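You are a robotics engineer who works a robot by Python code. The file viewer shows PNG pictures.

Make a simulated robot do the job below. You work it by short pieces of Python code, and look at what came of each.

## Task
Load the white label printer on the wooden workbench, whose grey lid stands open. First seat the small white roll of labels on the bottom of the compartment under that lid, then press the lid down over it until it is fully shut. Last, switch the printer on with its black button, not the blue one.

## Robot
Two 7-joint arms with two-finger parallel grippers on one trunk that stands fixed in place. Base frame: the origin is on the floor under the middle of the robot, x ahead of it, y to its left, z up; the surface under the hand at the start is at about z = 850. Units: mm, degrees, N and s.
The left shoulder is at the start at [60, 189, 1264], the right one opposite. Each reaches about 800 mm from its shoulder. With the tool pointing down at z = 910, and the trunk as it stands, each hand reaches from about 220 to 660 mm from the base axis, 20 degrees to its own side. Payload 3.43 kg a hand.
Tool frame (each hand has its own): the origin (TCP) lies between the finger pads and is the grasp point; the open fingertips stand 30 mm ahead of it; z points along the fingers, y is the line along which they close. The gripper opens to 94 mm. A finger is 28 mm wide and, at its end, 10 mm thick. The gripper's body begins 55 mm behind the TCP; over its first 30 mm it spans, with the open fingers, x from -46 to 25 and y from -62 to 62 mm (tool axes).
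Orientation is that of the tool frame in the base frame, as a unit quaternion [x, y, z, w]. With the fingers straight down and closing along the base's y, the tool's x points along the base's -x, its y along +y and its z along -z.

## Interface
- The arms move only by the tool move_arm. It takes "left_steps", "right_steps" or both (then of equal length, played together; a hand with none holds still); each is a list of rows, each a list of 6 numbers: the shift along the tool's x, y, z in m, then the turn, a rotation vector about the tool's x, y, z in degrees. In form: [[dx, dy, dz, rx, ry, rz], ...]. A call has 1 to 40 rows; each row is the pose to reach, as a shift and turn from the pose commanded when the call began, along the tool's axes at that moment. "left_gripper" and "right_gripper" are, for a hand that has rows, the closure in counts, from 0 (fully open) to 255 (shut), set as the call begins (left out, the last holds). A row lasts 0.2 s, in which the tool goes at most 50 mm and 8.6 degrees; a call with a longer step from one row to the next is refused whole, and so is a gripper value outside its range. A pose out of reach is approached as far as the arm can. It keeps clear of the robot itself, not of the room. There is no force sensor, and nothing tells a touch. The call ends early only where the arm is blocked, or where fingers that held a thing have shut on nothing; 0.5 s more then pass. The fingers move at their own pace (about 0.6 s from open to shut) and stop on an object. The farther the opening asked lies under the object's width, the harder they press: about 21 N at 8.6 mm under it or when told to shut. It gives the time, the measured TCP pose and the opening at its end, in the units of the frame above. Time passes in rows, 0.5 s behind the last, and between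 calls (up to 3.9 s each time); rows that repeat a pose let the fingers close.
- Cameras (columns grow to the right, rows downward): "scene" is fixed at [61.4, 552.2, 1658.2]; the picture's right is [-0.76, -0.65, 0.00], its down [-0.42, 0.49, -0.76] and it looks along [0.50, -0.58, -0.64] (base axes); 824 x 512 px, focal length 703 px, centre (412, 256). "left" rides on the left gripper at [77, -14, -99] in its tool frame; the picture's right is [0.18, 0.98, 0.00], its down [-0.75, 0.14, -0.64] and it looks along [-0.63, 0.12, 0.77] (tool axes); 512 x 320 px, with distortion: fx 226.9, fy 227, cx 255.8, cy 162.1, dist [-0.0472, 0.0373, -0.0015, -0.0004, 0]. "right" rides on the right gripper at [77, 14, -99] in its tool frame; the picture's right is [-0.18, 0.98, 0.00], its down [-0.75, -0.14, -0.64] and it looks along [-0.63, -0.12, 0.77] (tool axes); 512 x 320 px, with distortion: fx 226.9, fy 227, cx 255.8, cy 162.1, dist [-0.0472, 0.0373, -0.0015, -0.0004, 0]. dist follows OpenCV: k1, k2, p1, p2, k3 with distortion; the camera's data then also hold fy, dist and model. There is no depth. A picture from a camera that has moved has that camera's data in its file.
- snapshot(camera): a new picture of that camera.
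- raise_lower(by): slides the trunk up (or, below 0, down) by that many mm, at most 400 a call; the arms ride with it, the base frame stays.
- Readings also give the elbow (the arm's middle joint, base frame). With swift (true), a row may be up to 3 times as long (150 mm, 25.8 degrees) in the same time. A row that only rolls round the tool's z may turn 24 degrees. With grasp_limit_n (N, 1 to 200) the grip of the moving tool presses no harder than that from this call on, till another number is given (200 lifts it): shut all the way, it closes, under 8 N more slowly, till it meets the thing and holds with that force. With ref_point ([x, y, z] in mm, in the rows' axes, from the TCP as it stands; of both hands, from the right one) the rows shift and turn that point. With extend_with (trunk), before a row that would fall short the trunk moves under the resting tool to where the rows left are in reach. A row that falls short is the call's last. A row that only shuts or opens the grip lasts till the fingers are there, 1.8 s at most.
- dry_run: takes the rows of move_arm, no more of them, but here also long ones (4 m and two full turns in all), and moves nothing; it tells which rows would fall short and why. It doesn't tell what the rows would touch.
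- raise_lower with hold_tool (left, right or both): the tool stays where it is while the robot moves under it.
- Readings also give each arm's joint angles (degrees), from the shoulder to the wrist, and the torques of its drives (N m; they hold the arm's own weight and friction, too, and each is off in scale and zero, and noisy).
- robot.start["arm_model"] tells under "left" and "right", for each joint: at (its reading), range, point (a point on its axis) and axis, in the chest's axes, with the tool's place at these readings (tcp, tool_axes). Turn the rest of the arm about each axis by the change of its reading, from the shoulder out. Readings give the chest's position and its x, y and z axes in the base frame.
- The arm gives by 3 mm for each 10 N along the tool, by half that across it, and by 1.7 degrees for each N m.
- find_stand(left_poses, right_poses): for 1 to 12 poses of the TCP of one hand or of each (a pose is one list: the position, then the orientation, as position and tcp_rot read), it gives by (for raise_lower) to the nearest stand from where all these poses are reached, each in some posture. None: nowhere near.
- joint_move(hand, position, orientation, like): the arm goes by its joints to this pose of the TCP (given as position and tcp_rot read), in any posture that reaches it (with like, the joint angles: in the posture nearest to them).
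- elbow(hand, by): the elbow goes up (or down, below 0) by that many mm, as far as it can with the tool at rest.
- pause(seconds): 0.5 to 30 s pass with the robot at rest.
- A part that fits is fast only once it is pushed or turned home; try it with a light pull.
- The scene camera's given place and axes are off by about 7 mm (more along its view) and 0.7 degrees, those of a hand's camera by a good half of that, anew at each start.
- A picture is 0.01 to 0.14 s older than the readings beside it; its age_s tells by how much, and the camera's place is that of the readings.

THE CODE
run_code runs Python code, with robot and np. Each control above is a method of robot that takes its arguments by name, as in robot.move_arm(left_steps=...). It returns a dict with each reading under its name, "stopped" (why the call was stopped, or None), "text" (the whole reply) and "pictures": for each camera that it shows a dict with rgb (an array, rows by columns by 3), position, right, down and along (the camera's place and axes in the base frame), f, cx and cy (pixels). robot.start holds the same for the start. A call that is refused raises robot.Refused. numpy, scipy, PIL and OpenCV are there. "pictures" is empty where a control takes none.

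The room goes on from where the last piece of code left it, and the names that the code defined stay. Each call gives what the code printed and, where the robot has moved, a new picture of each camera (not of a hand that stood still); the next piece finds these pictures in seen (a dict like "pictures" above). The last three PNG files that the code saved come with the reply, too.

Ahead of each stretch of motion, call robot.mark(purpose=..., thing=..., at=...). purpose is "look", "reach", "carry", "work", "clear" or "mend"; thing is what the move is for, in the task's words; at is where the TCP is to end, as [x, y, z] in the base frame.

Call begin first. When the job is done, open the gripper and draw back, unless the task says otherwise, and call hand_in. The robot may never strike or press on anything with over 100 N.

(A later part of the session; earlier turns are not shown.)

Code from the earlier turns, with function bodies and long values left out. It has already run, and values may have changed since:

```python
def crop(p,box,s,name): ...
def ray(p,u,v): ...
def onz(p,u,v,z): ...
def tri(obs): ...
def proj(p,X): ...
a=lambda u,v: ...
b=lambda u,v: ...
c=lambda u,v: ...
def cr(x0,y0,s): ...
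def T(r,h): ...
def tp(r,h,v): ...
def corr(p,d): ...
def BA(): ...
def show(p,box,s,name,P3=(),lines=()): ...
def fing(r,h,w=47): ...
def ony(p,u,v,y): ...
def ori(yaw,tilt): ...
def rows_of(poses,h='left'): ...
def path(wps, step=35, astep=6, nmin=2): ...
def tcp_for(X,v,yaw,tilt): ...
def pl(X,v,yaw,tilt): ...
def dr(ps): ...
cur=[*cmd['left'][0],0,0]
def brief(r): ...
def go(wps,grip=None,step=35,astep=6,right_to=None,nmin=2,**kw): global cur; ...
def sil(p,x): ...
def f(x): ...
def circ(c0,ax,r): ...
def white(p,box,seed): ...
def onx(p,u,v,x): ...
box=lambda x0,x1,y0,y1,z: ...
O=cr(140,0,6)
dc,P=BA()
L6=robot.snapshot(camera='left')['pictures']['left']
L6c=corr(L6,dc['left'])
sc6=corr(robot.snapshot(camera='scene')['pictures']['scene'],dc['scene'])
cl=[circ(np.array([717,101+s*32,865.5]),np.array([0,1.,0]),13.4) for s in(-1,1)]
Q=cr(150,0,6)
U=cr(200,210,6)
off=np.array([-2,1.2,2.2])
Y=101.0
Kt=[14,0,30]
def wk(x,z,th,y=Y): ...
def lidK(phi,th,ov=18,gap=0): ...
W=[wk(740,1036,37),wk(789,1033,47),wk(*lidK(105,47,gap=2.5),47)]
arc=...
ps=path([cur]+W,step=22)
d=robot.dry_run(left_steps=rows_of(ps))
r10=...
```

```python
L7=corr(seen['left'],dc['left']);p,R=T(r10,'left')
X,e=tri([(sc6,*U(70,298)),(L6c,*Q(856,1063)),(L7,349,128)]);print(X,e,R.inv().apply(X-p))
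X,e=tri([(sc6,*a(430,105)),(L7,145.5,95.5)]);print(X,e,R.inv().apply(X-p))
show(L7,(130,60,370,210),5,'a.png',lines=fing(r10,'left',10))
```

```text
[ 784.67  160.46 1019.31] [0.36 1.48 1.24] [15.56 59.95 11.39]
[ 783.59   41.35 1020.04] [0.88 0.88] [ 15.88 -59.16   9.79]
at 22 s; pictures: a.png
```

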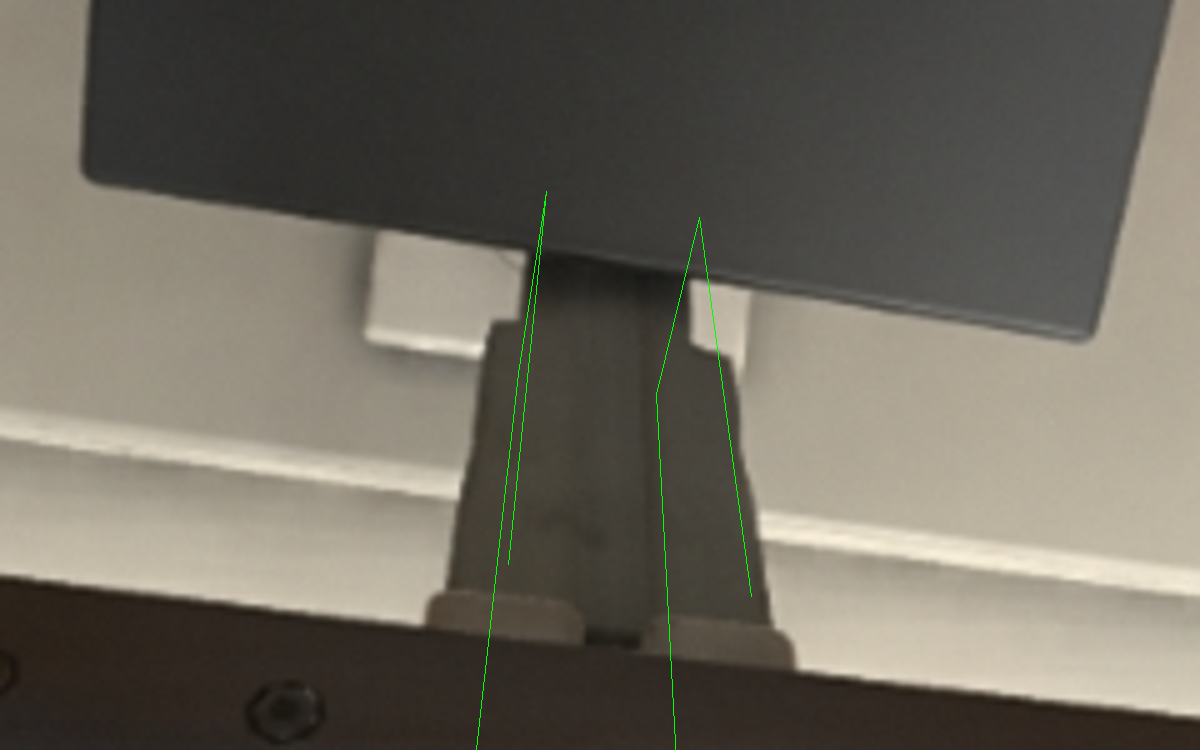

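```python
robot.mark(purpose='work',thing='grey lid',at=arc[-1][:3])
r11=go(arc,step=12)
print(tp(r11,'left',Kt))
s_=corr(robot.snapshot(camera='scene')['pictures']['scene'],dc['scene']);show(s_,(200,210,390,410),6,'a.png',lines=[box(672,760,41,160.5,937)])
```

```text
stopped None
time_s 25.9
left_position [698.4, 99.1, 974.8]
left_tcp_rot [0.0, 0.983, -0.001, 0.181]
left_width 0.1
left_joint angles [-8.9, 69.4, -8.5, 49.8, -4.1, 48.6, 11.1]
left_joint torques [-0.2, -11.79, -4.32, 0.32, 0.28, 2.29, -0.04]
left_elbow [359.7, 142.0, 1232.6]
right_position [341.1, -250.4, 1094.5]
chest position [3.3, 0.5, 1128.2]
err [ 3.   -0.7   8.52] [-0.11 -0.87 -0.02]
[696.    99.04 941.78]
at 26 s; pictures: scene, left, a.png
```

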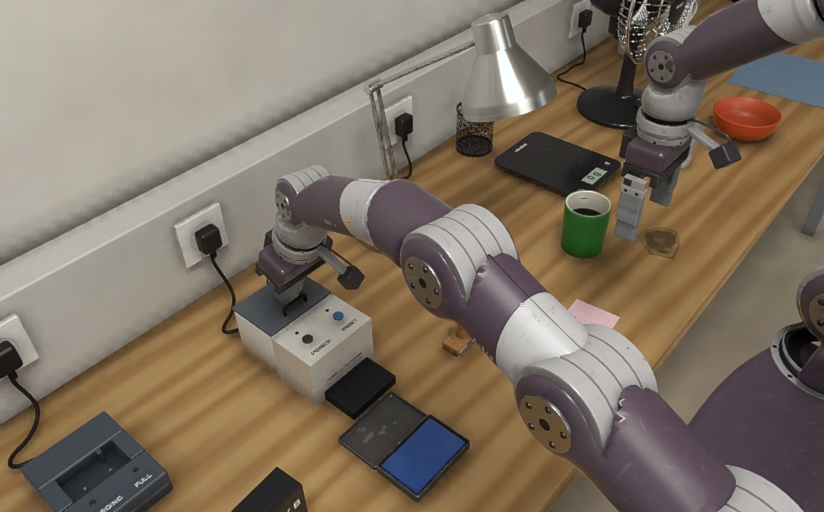

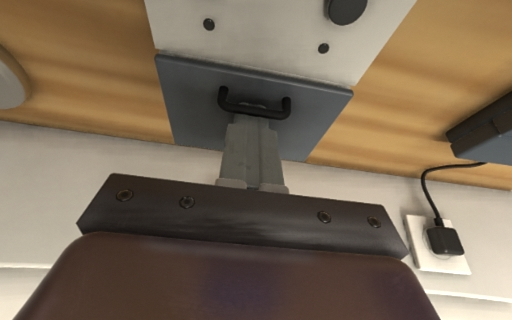

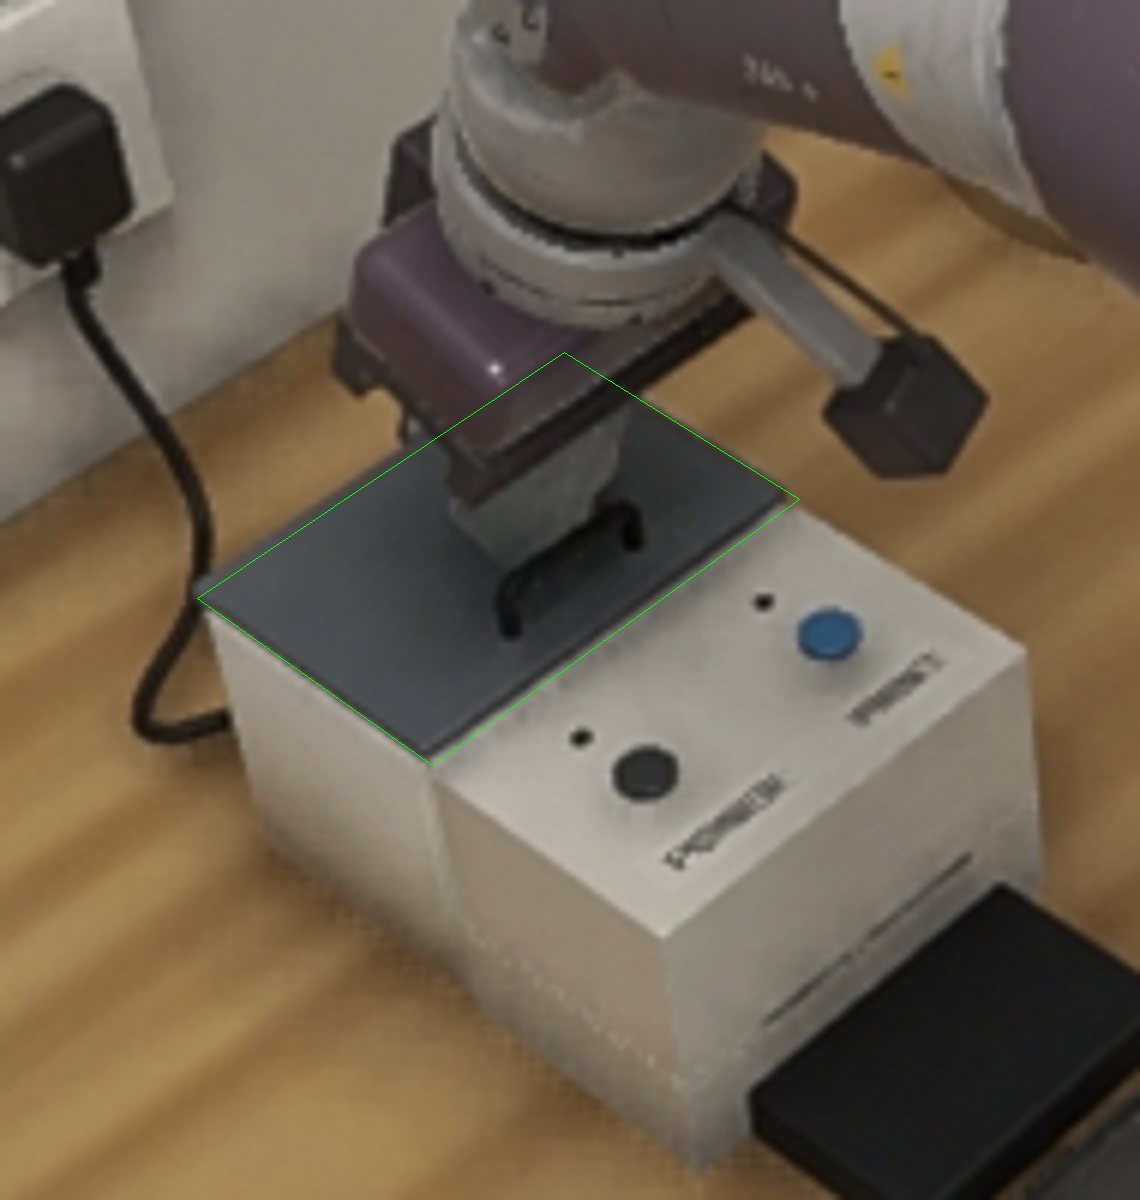

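```python
def avg(cam,n=5):
    ps=[robot.snapshot(camera=cam)['pictures'][cam] for _ in range(n)];q=corr(ps[0],dc[cam])
    q['rgb']=np.mean([p['rgb'] for p in ps],0).astype(np.uint8);return q
L8=avg('left');sc8=avg('scene')
crop(L8,(140,0,380,180),6,'a.png');crop(sc8,(222,265,352,365),10,'b.png')
```

```text
at 26 s; pictures: a.png, b.png
```

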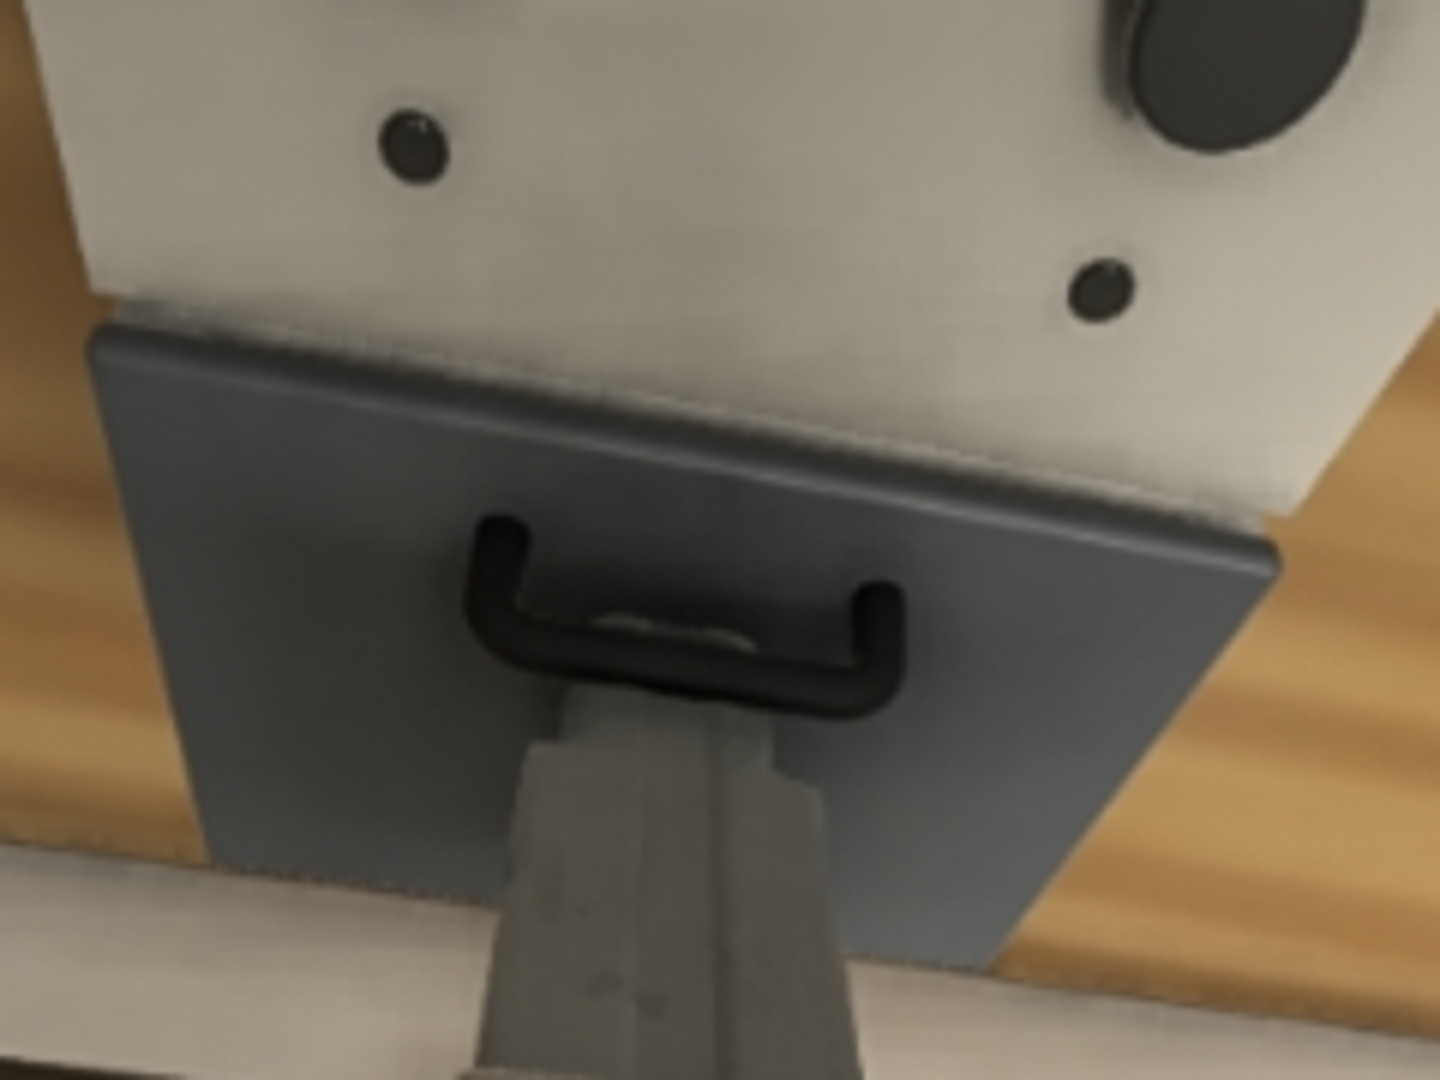

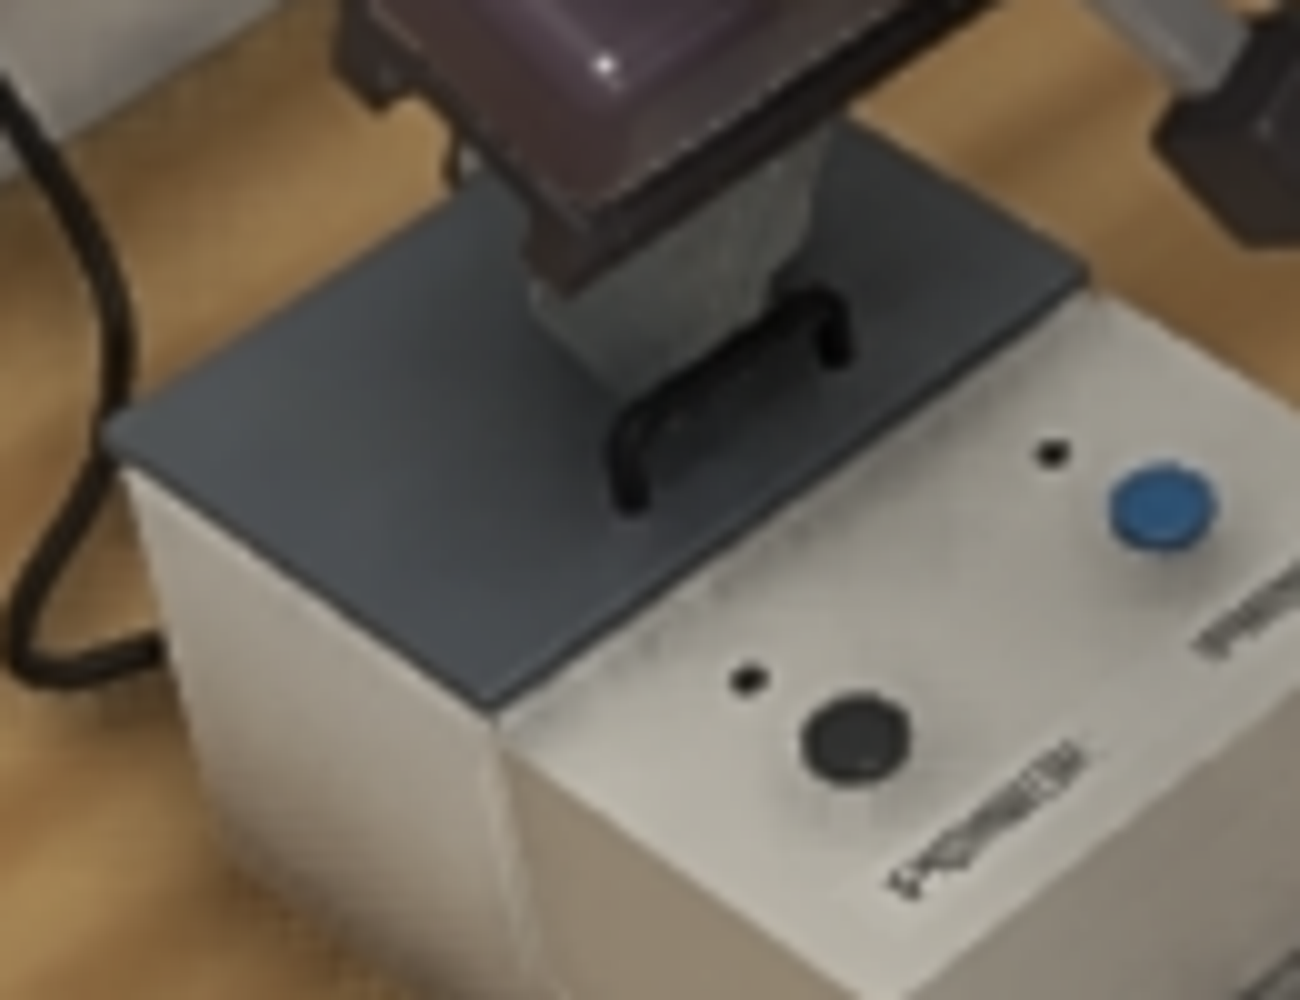

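```python
V=cr(222,265,10)
for n,us,ul in[('lid fl',(489,699),(1280,576)),('lid fr',(1090,268),(88,358)),('body ml',(502,745),(1292,517)),('body mr',(1110,292),(88,292)),('led1',(748,680),(1101,290)),('led2',(1051,454),(414,147)),('black',(857,738),(1243,42)),('handle',(722,348),(680,668))]:
    X,e=tri([(sc8,*V(*us)),(L8,*O(*ul))]);print(n,X,e)
    if n=='lid fl':yy=X[1]
print('lid left edge',ony(sc8,*V(489,699),yy),ony(sc8,*V(103,425),yy),'lower',ony(sc8,*V(470,706),yy),ony(sc8,*V(140,473),yy))
print('body left edge',ony(sc8,*V(502,745),yy),ony(sc8,*U(665,937),yy))
print('shift',onz(sc8,*U(646,773),939)-onz(sc6,*U(655,778),939),onz(sc8,*U(829,634),939)-onz(sc6,*U(838,639),939),onz(sc8,*U(646,773),939))
```

```text
lid fl [676.13 159.2  939.2 ] [0.65 0.65]
lid fr [680.39  38.88 934.35] [1.06 1.06]
body ml [673.72 160.32 932.58] [0.83 0.83]
body mr [676.25  38.75 931.12] [0.54 0.54]
led1 [654.81 130.18 933.46] [0.08 0.08]
led2 [656.1   69.62 932.06] [0.02 0.02]
black [631.83 130.21 937.32] [0.45 0.45]
handle [690.55  99.49 953.73] [0.47 0.47]
lid left edge [675.62 159.2  938.8 ] [762.62 159.2  938.7 ] lower [680.84 159.2  933.91] [755.48 159.2  933.33]
body left edge [674.78 159.2  930.05] [594.28 159.2  932.23]
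shift [2.8  0.26 0.  ] [2.9  0.19 0.  ] [629.94 131.22 939.  ]
at 26 s; pictures: none, as the robot has not moved
```

```python
W=[wk(699,952,20),wk(692,972,19,104),wk(655,970,15,122),wk(628.5,949,12.5,130.5)]
d=robot.dry_run(left_steps=rows_of(path([cur]+W+[wk(628.5,931,12.5,130.5)],step=18)));print(d['text'])
if d['text'].startswith('every row'):
    robot.mark(purpose='reach',thing='black button',at=W[-1][:3])
    r12=go(W,step=18);print(tp(r12,'left',Kt))
    L9=avg('left');sc9=avg('scene')
    show(L9,(100,20,380,200),5,'a.png',lines=fing(r12,'left',10)+[circ(np.array([631,130.5,938]),np.array([0,0,1.]),8)]);crop(sc9,(222,265,352,365),10,'b.png')
```

```text
every row is in reach
stopped None
time_s 28.3
left_position [634.9, 130.3, 981.3]
left_tcp_rot [0.001, 0.994, 0.001, 0.111]
left_width 0.1
left_joint angles [-6.3, 56.2, -4.0, 67.2, -2.0, 47.8, 7.5]
left_joint torques [0.32, -17.1, -11.29, -5.27, -0.03, -0.21, -0.02]
left_elbow [338.3, 157.7, 1286.4]
right_position [340.7, -250.2, 1094.8]
chest position [3.1, -1.0, 1127.5]
err [-2.77  1.    2.18] [ 0.13 -0.24 -0.1 ]
[627.86 130.38 948.95]
at 28 s; pictures: scene, left, a.png, b.png
```

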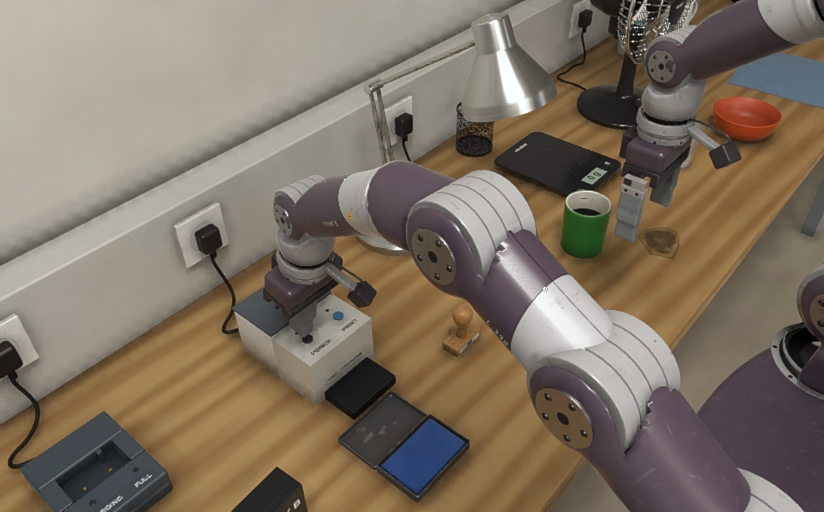

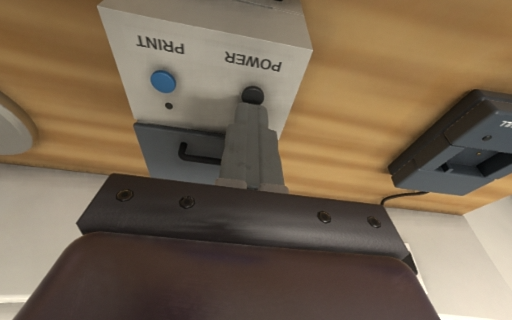

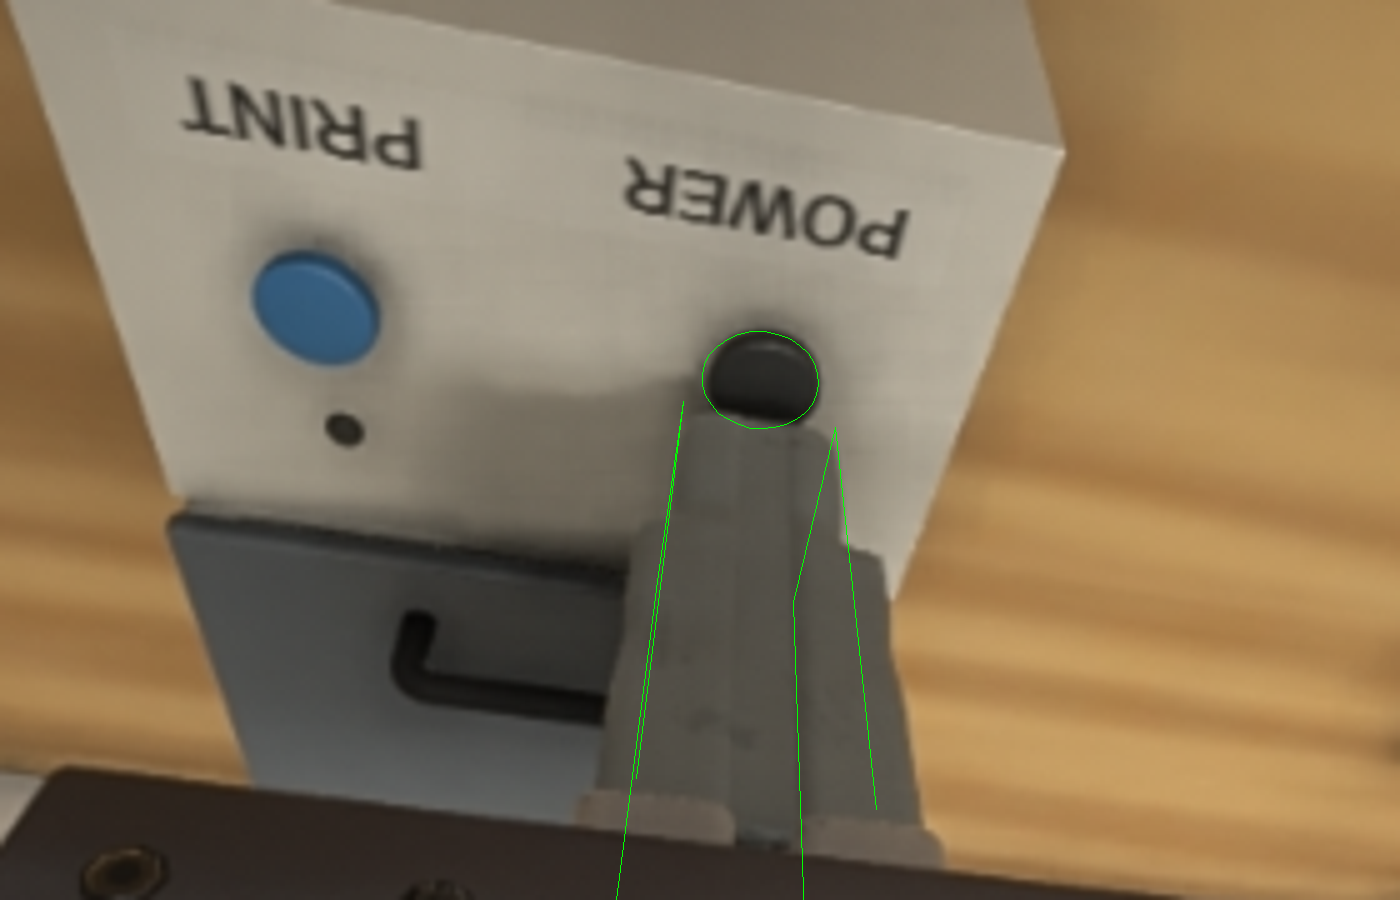

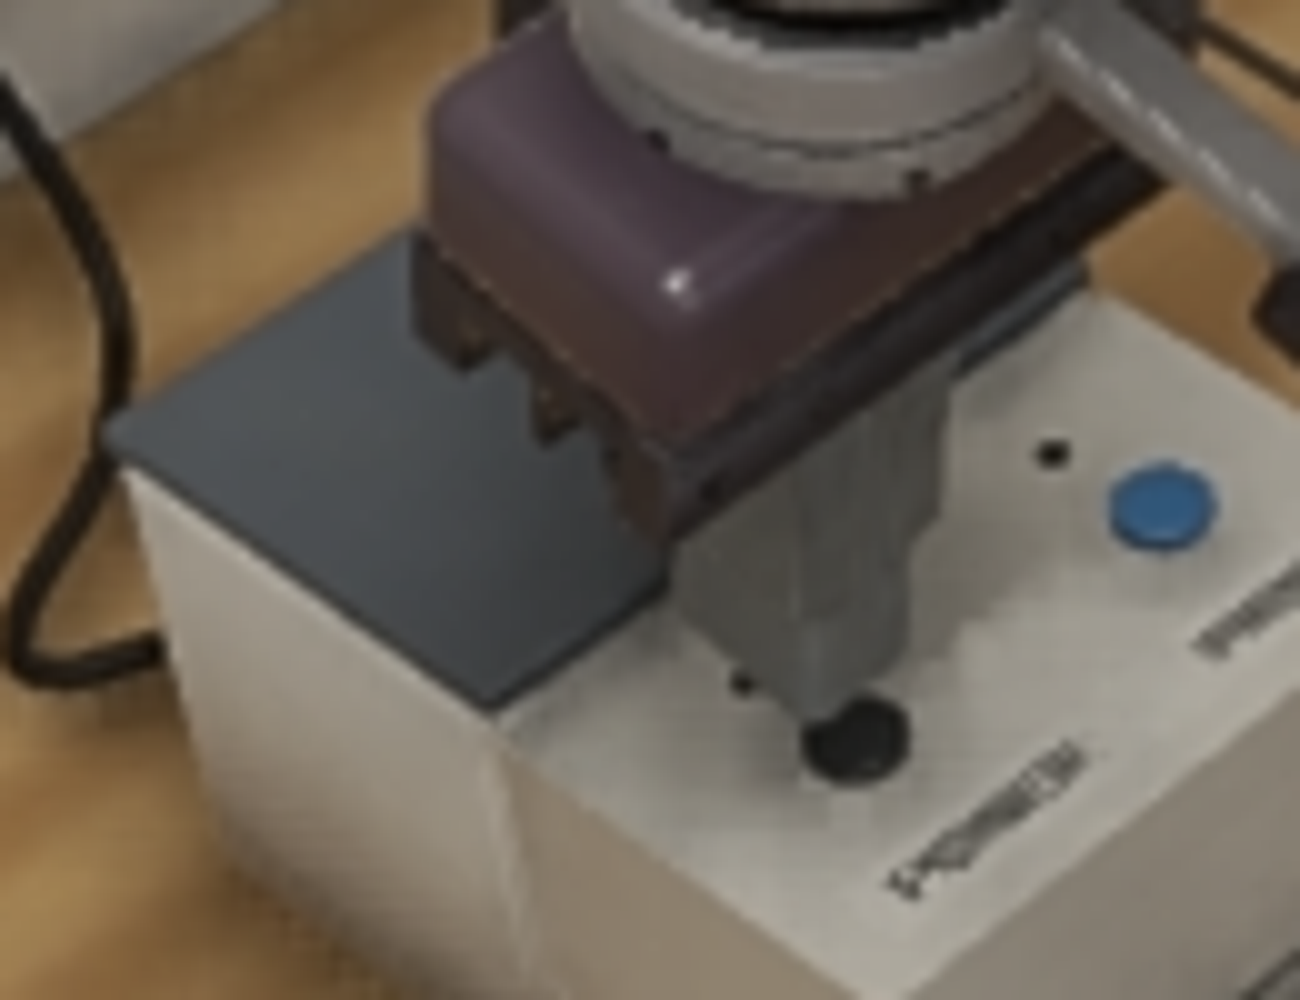

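```python
W=[wk(629,931,12.5,130.5)]
robot.mark(purpose='work',thing='black button',at=W[-1][:3])
r13=go(W,step=6);print(tp(r13,'left',Kt))
L10=avg('left',2);sc10=avg('scene',2)
crop(L10,(100,20,380,200),5,'a.png');crop(sc10,(222,265,352,365),10,'b.png')
```

```text
stopped None
time_s 29.2
left_position [636.3, 129.7, 971.3]
left_tcp_rot [0.001, 0.994, 0.002, 0.114]
left_width 0.1
left_joint angles [-6.4, 57.4, -3.4, 66.7, -2.2, 46.4, 7.6]
left_joint torques [-0.54, -8.98, -4.23, -1.21, 0.23, 0.04, 0.01]
left_elbow [339.6, 157.1, 1278.5]
right_position [337.7, -249.5, 1095.1]
chest position [-0.1, -0.2, 1128.5]
err [-1.87  0.4  10.18] [ 0.24 -0.59 -0.09]
[629.46 129.85 938.91]
at 29 s; pictures: scene, left, a.png, b.png
```

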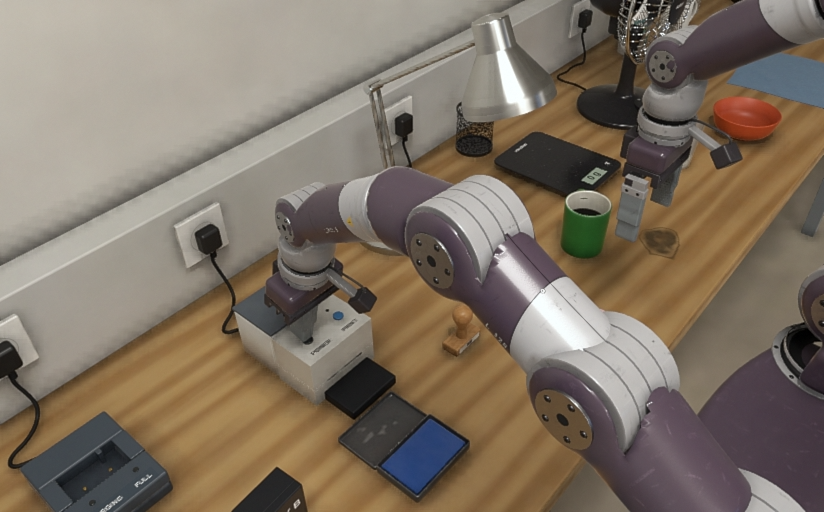

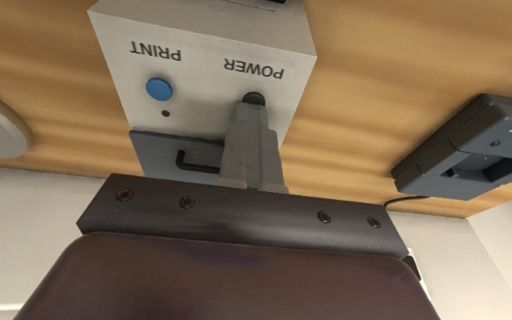

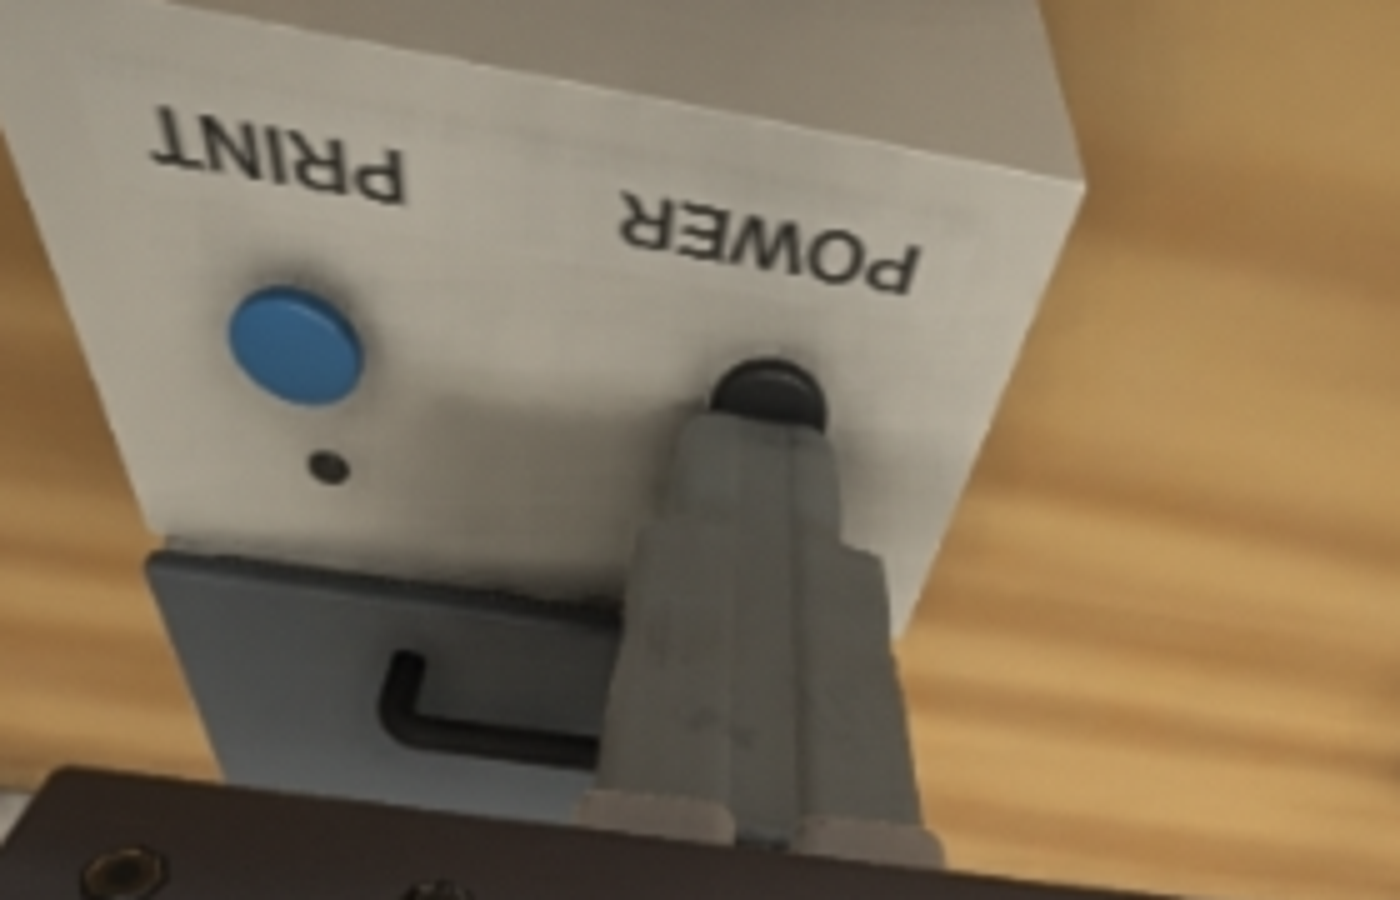

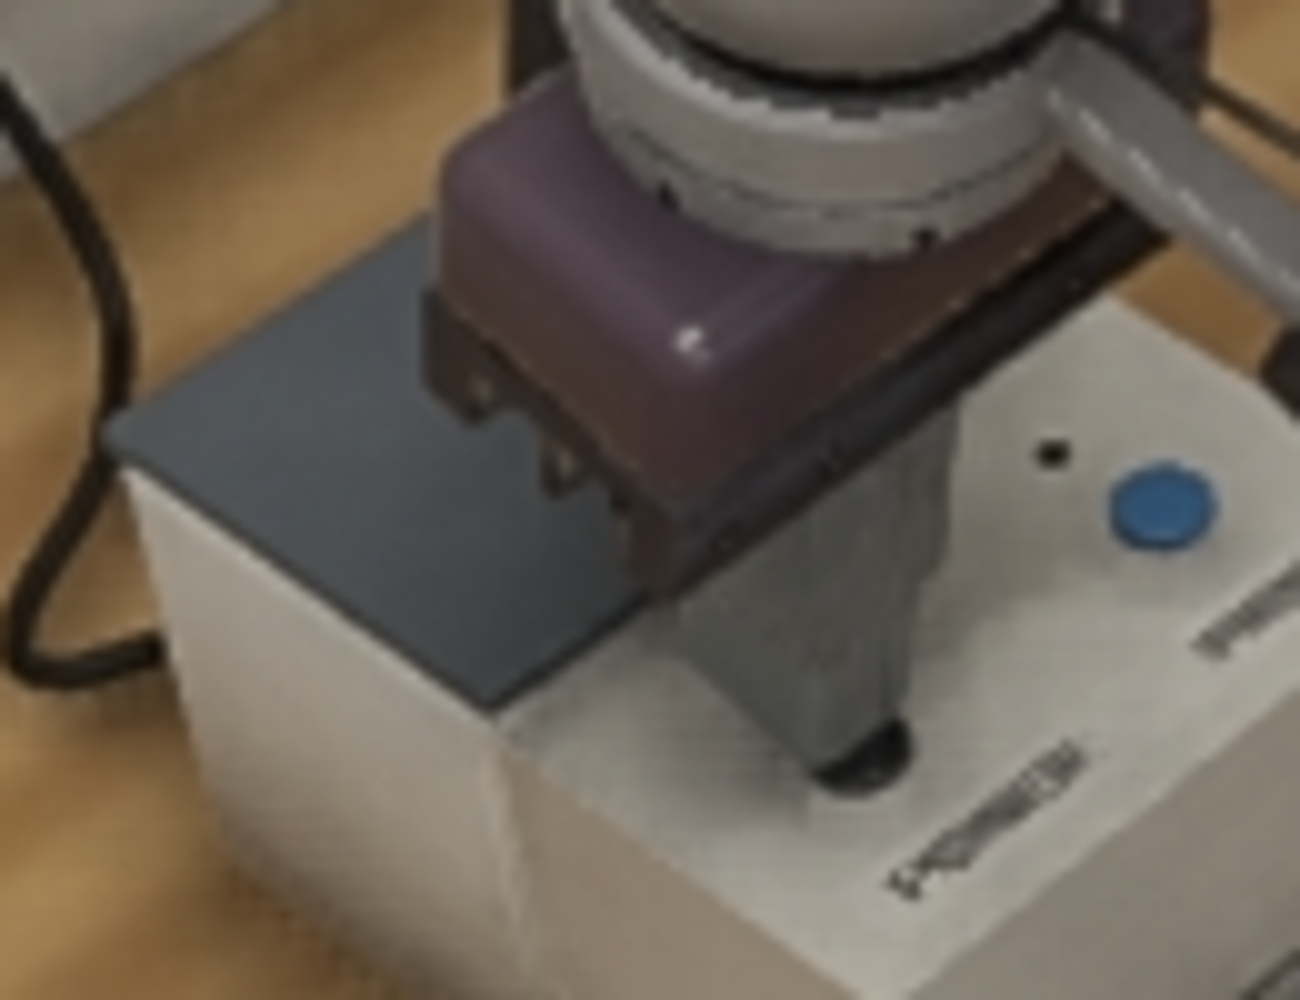

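```python
W=[wk(627,955,12.5,130.5),wk(615,990,13,131)]
robot.mark(purpose='clear',thing='black button',at=W[-1][:3])
r14=go(W,step=20)
L11=avg('left',2);sc11=avg('scene',2)
crop(L11,(120,0,380,180),5,'a.png');crop(sc11,(222,265,352,365),10,'b.png')
```

```text
stopped None
time_s 30.5
left_position [622.4, 132.3, 1020.5]
left_tcp_rot [0.001, 0.993, -0.002, 0.115]
left_width 0.1
left_joint angles [-6.3, 50.1, -3.9, 71.0, -1.6, 49.6, 7.0]
left_joint torques [0.56, -16.46, -11.11, -5.2, 0.02, -0.24, -0.03]
left_elbow [319.1, 161.3, 1317.9]
right_position [339.9, -251.2, 1094.7]
chest position [0.8, -0.6, 1127.7]
err [-1.49  2.5   0.32] [-0.21 -0.21 -0.14]
at 30 s; pictures: scene, left, a.png, b.png
```

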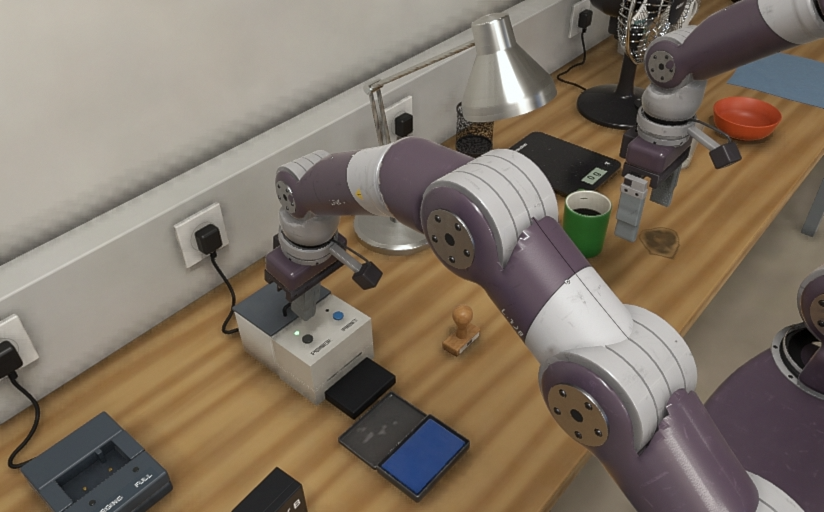

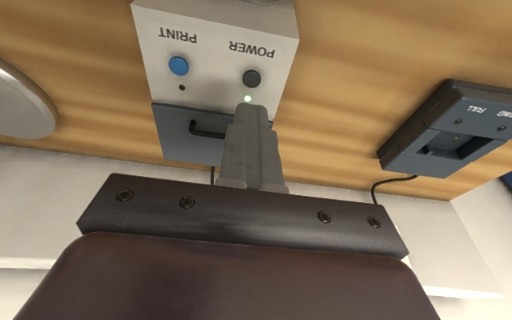

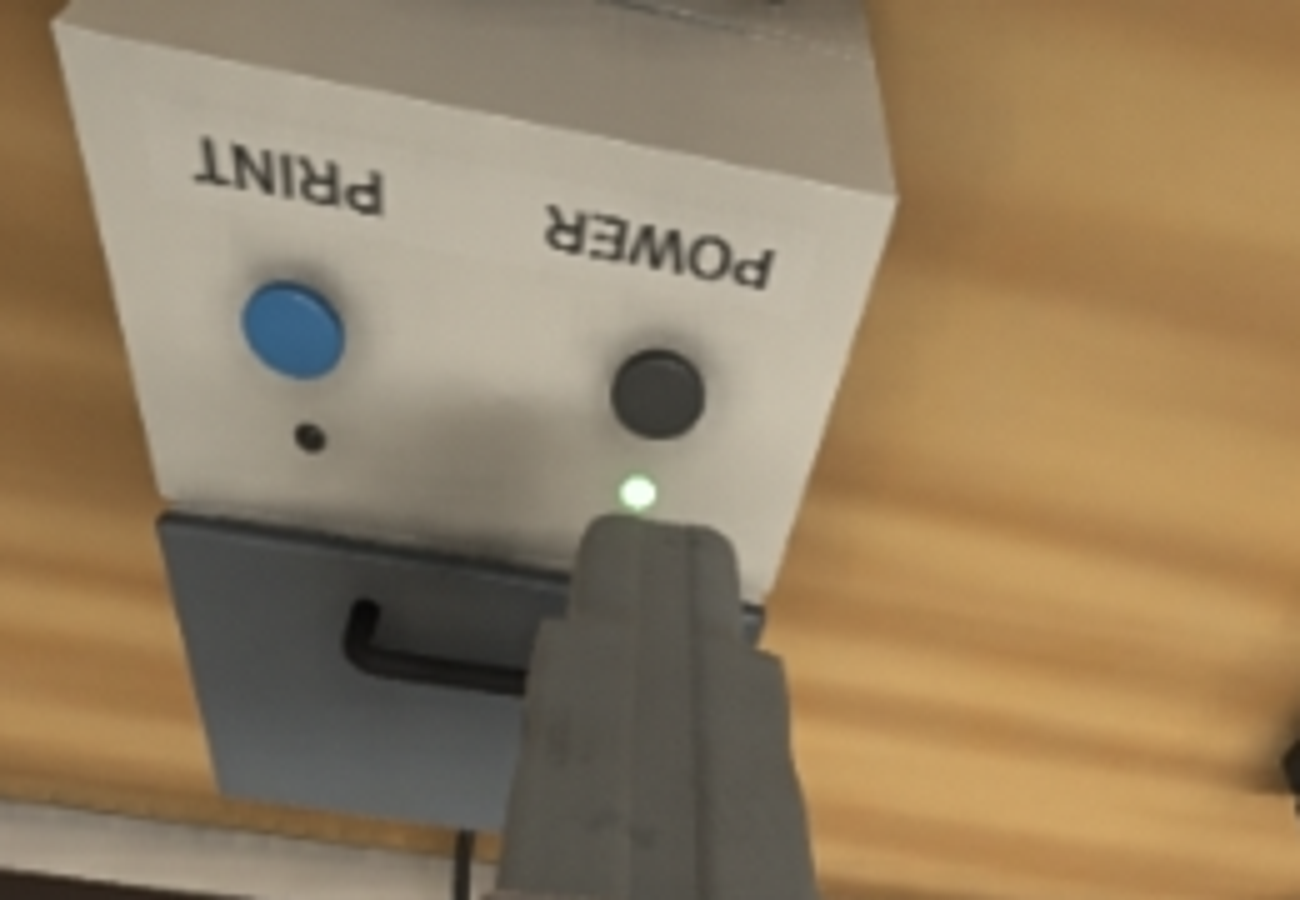

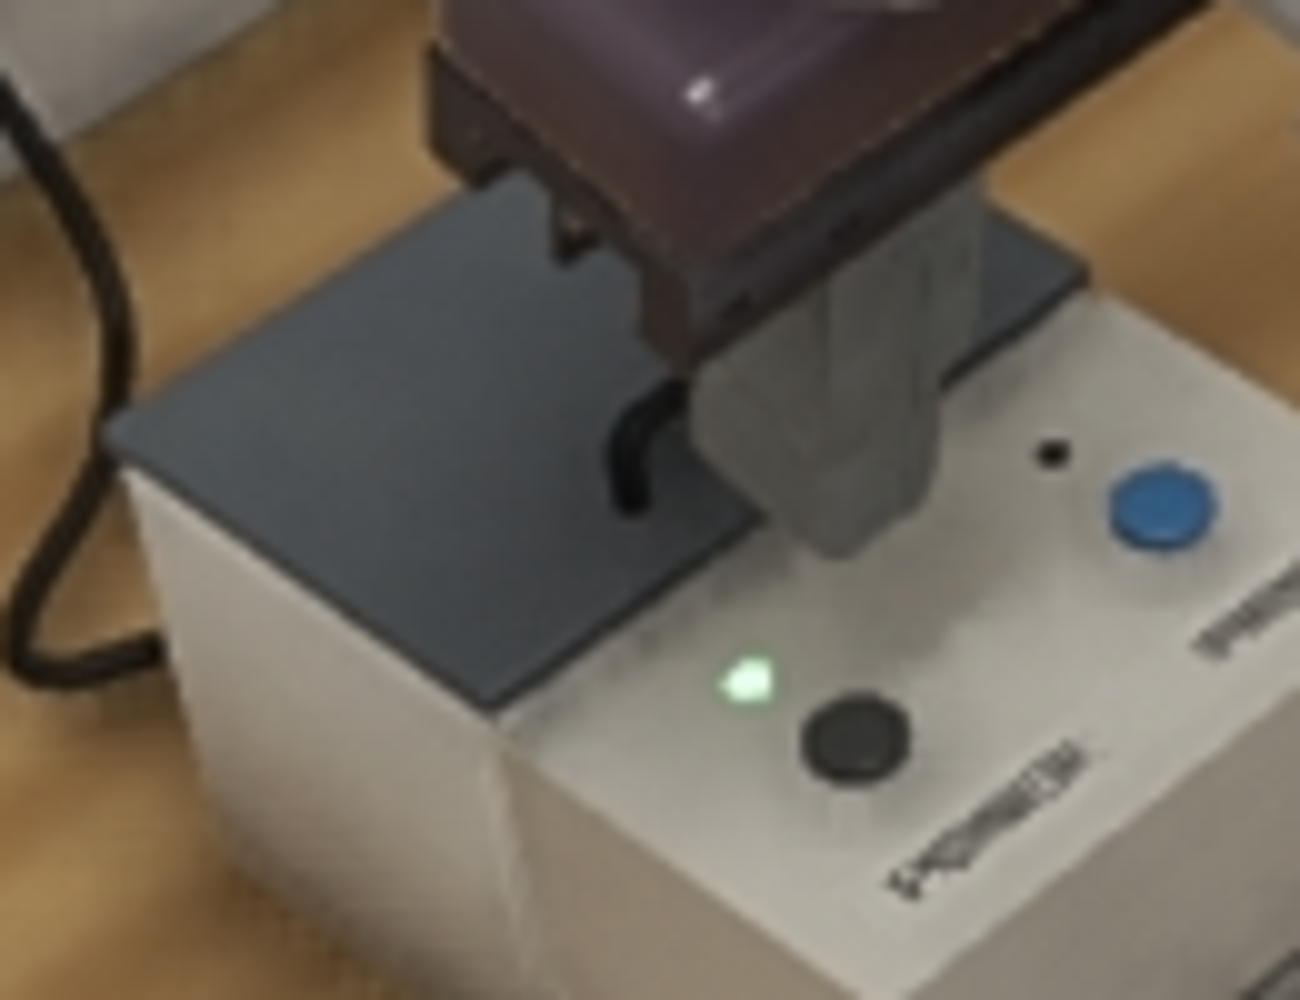

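```python
W=[[500,150,1085,0,13]]
robot.mark(purpose='clear',thing='white label printer',at=W[-1][:3])
r15=go(W,grip=0)
crop(avg('scene',2),(190,200,480,440),4,'a.png')
```

```text
stopped None
time_s 32.2
left_position [497.3, 151.3, 1085.2]
left_tcp_rot [0.001, 0.993, 0.002, 0.116]
left_width 94.1
left_joint angles [-5.5, 20.8, 1.3, 102.3, -2.0, 42.5, 6.7]
left_joint torques [0.18, -11.15, -9.02, -5.04, -0.04, -0.2, 0.01]
left_elbow [203.7, 172.7, 1411.3]
right_position [341.4, -250.3, 1095.3]
chest position [0.7, -0.5, 1127.7]
err [-2.7  1.3  0.2] [ 0.24 -0.33 -0.09]
at 32 s; pictures: scene, left, a.png
```

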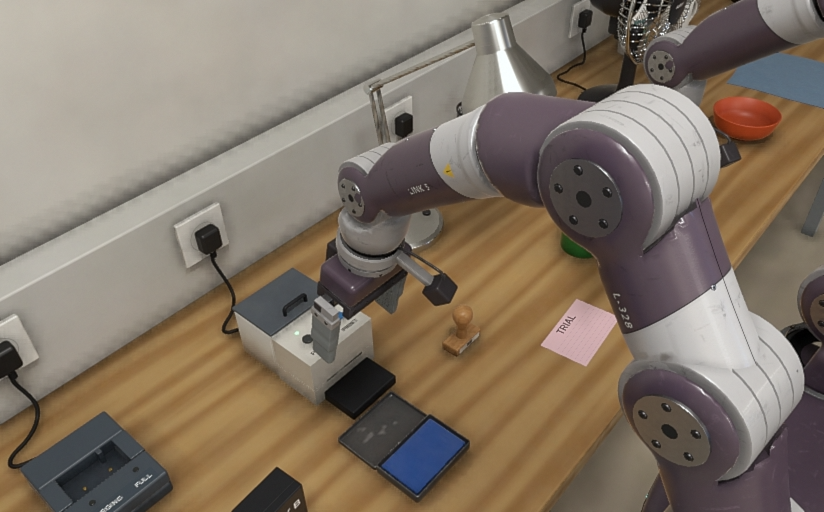

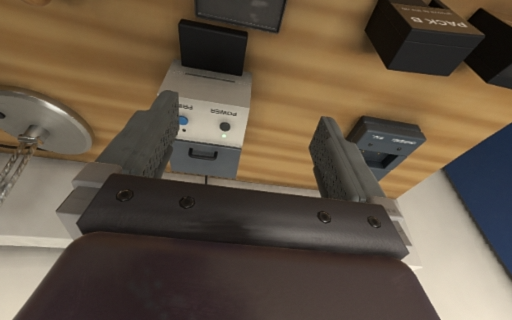

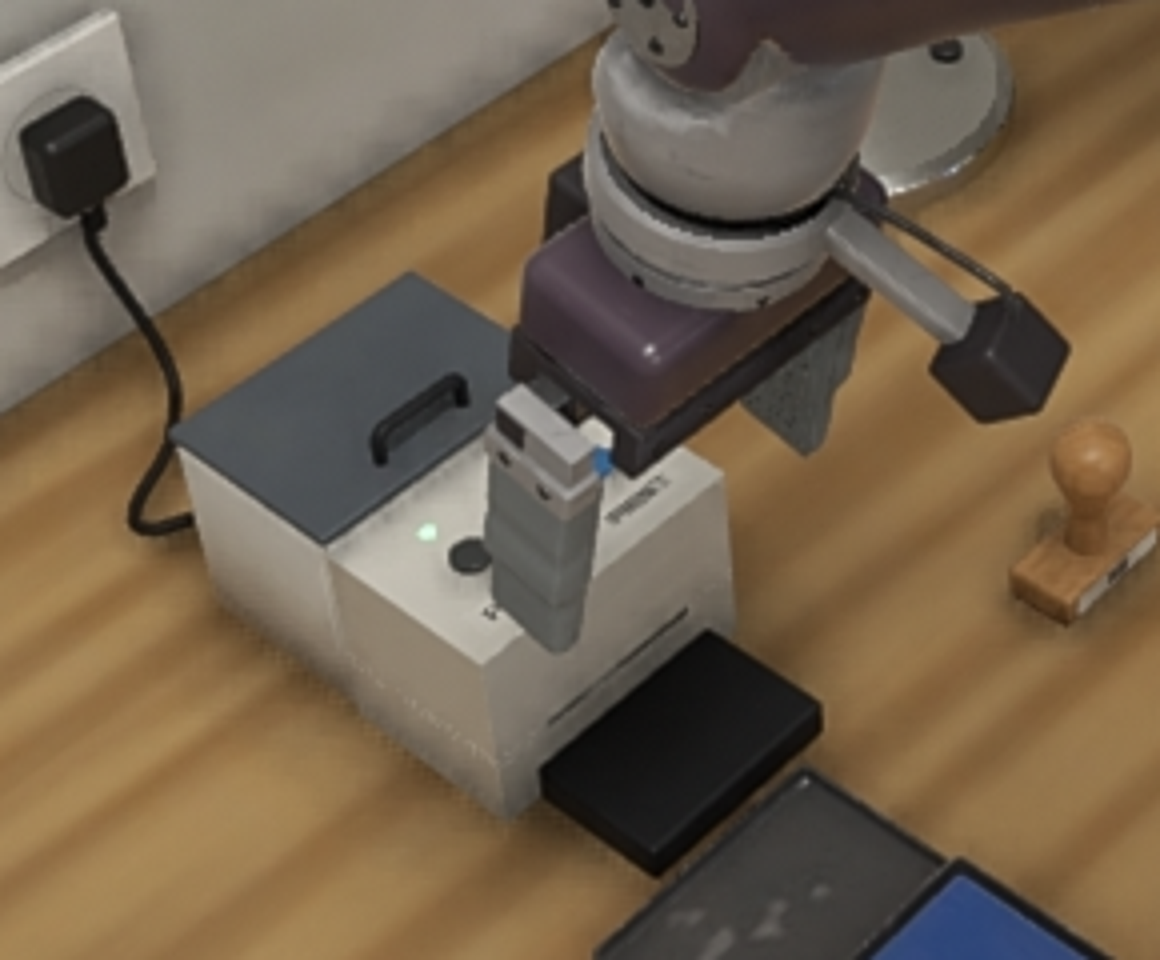

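Request:
hand_in()

```text
Handed in.
```

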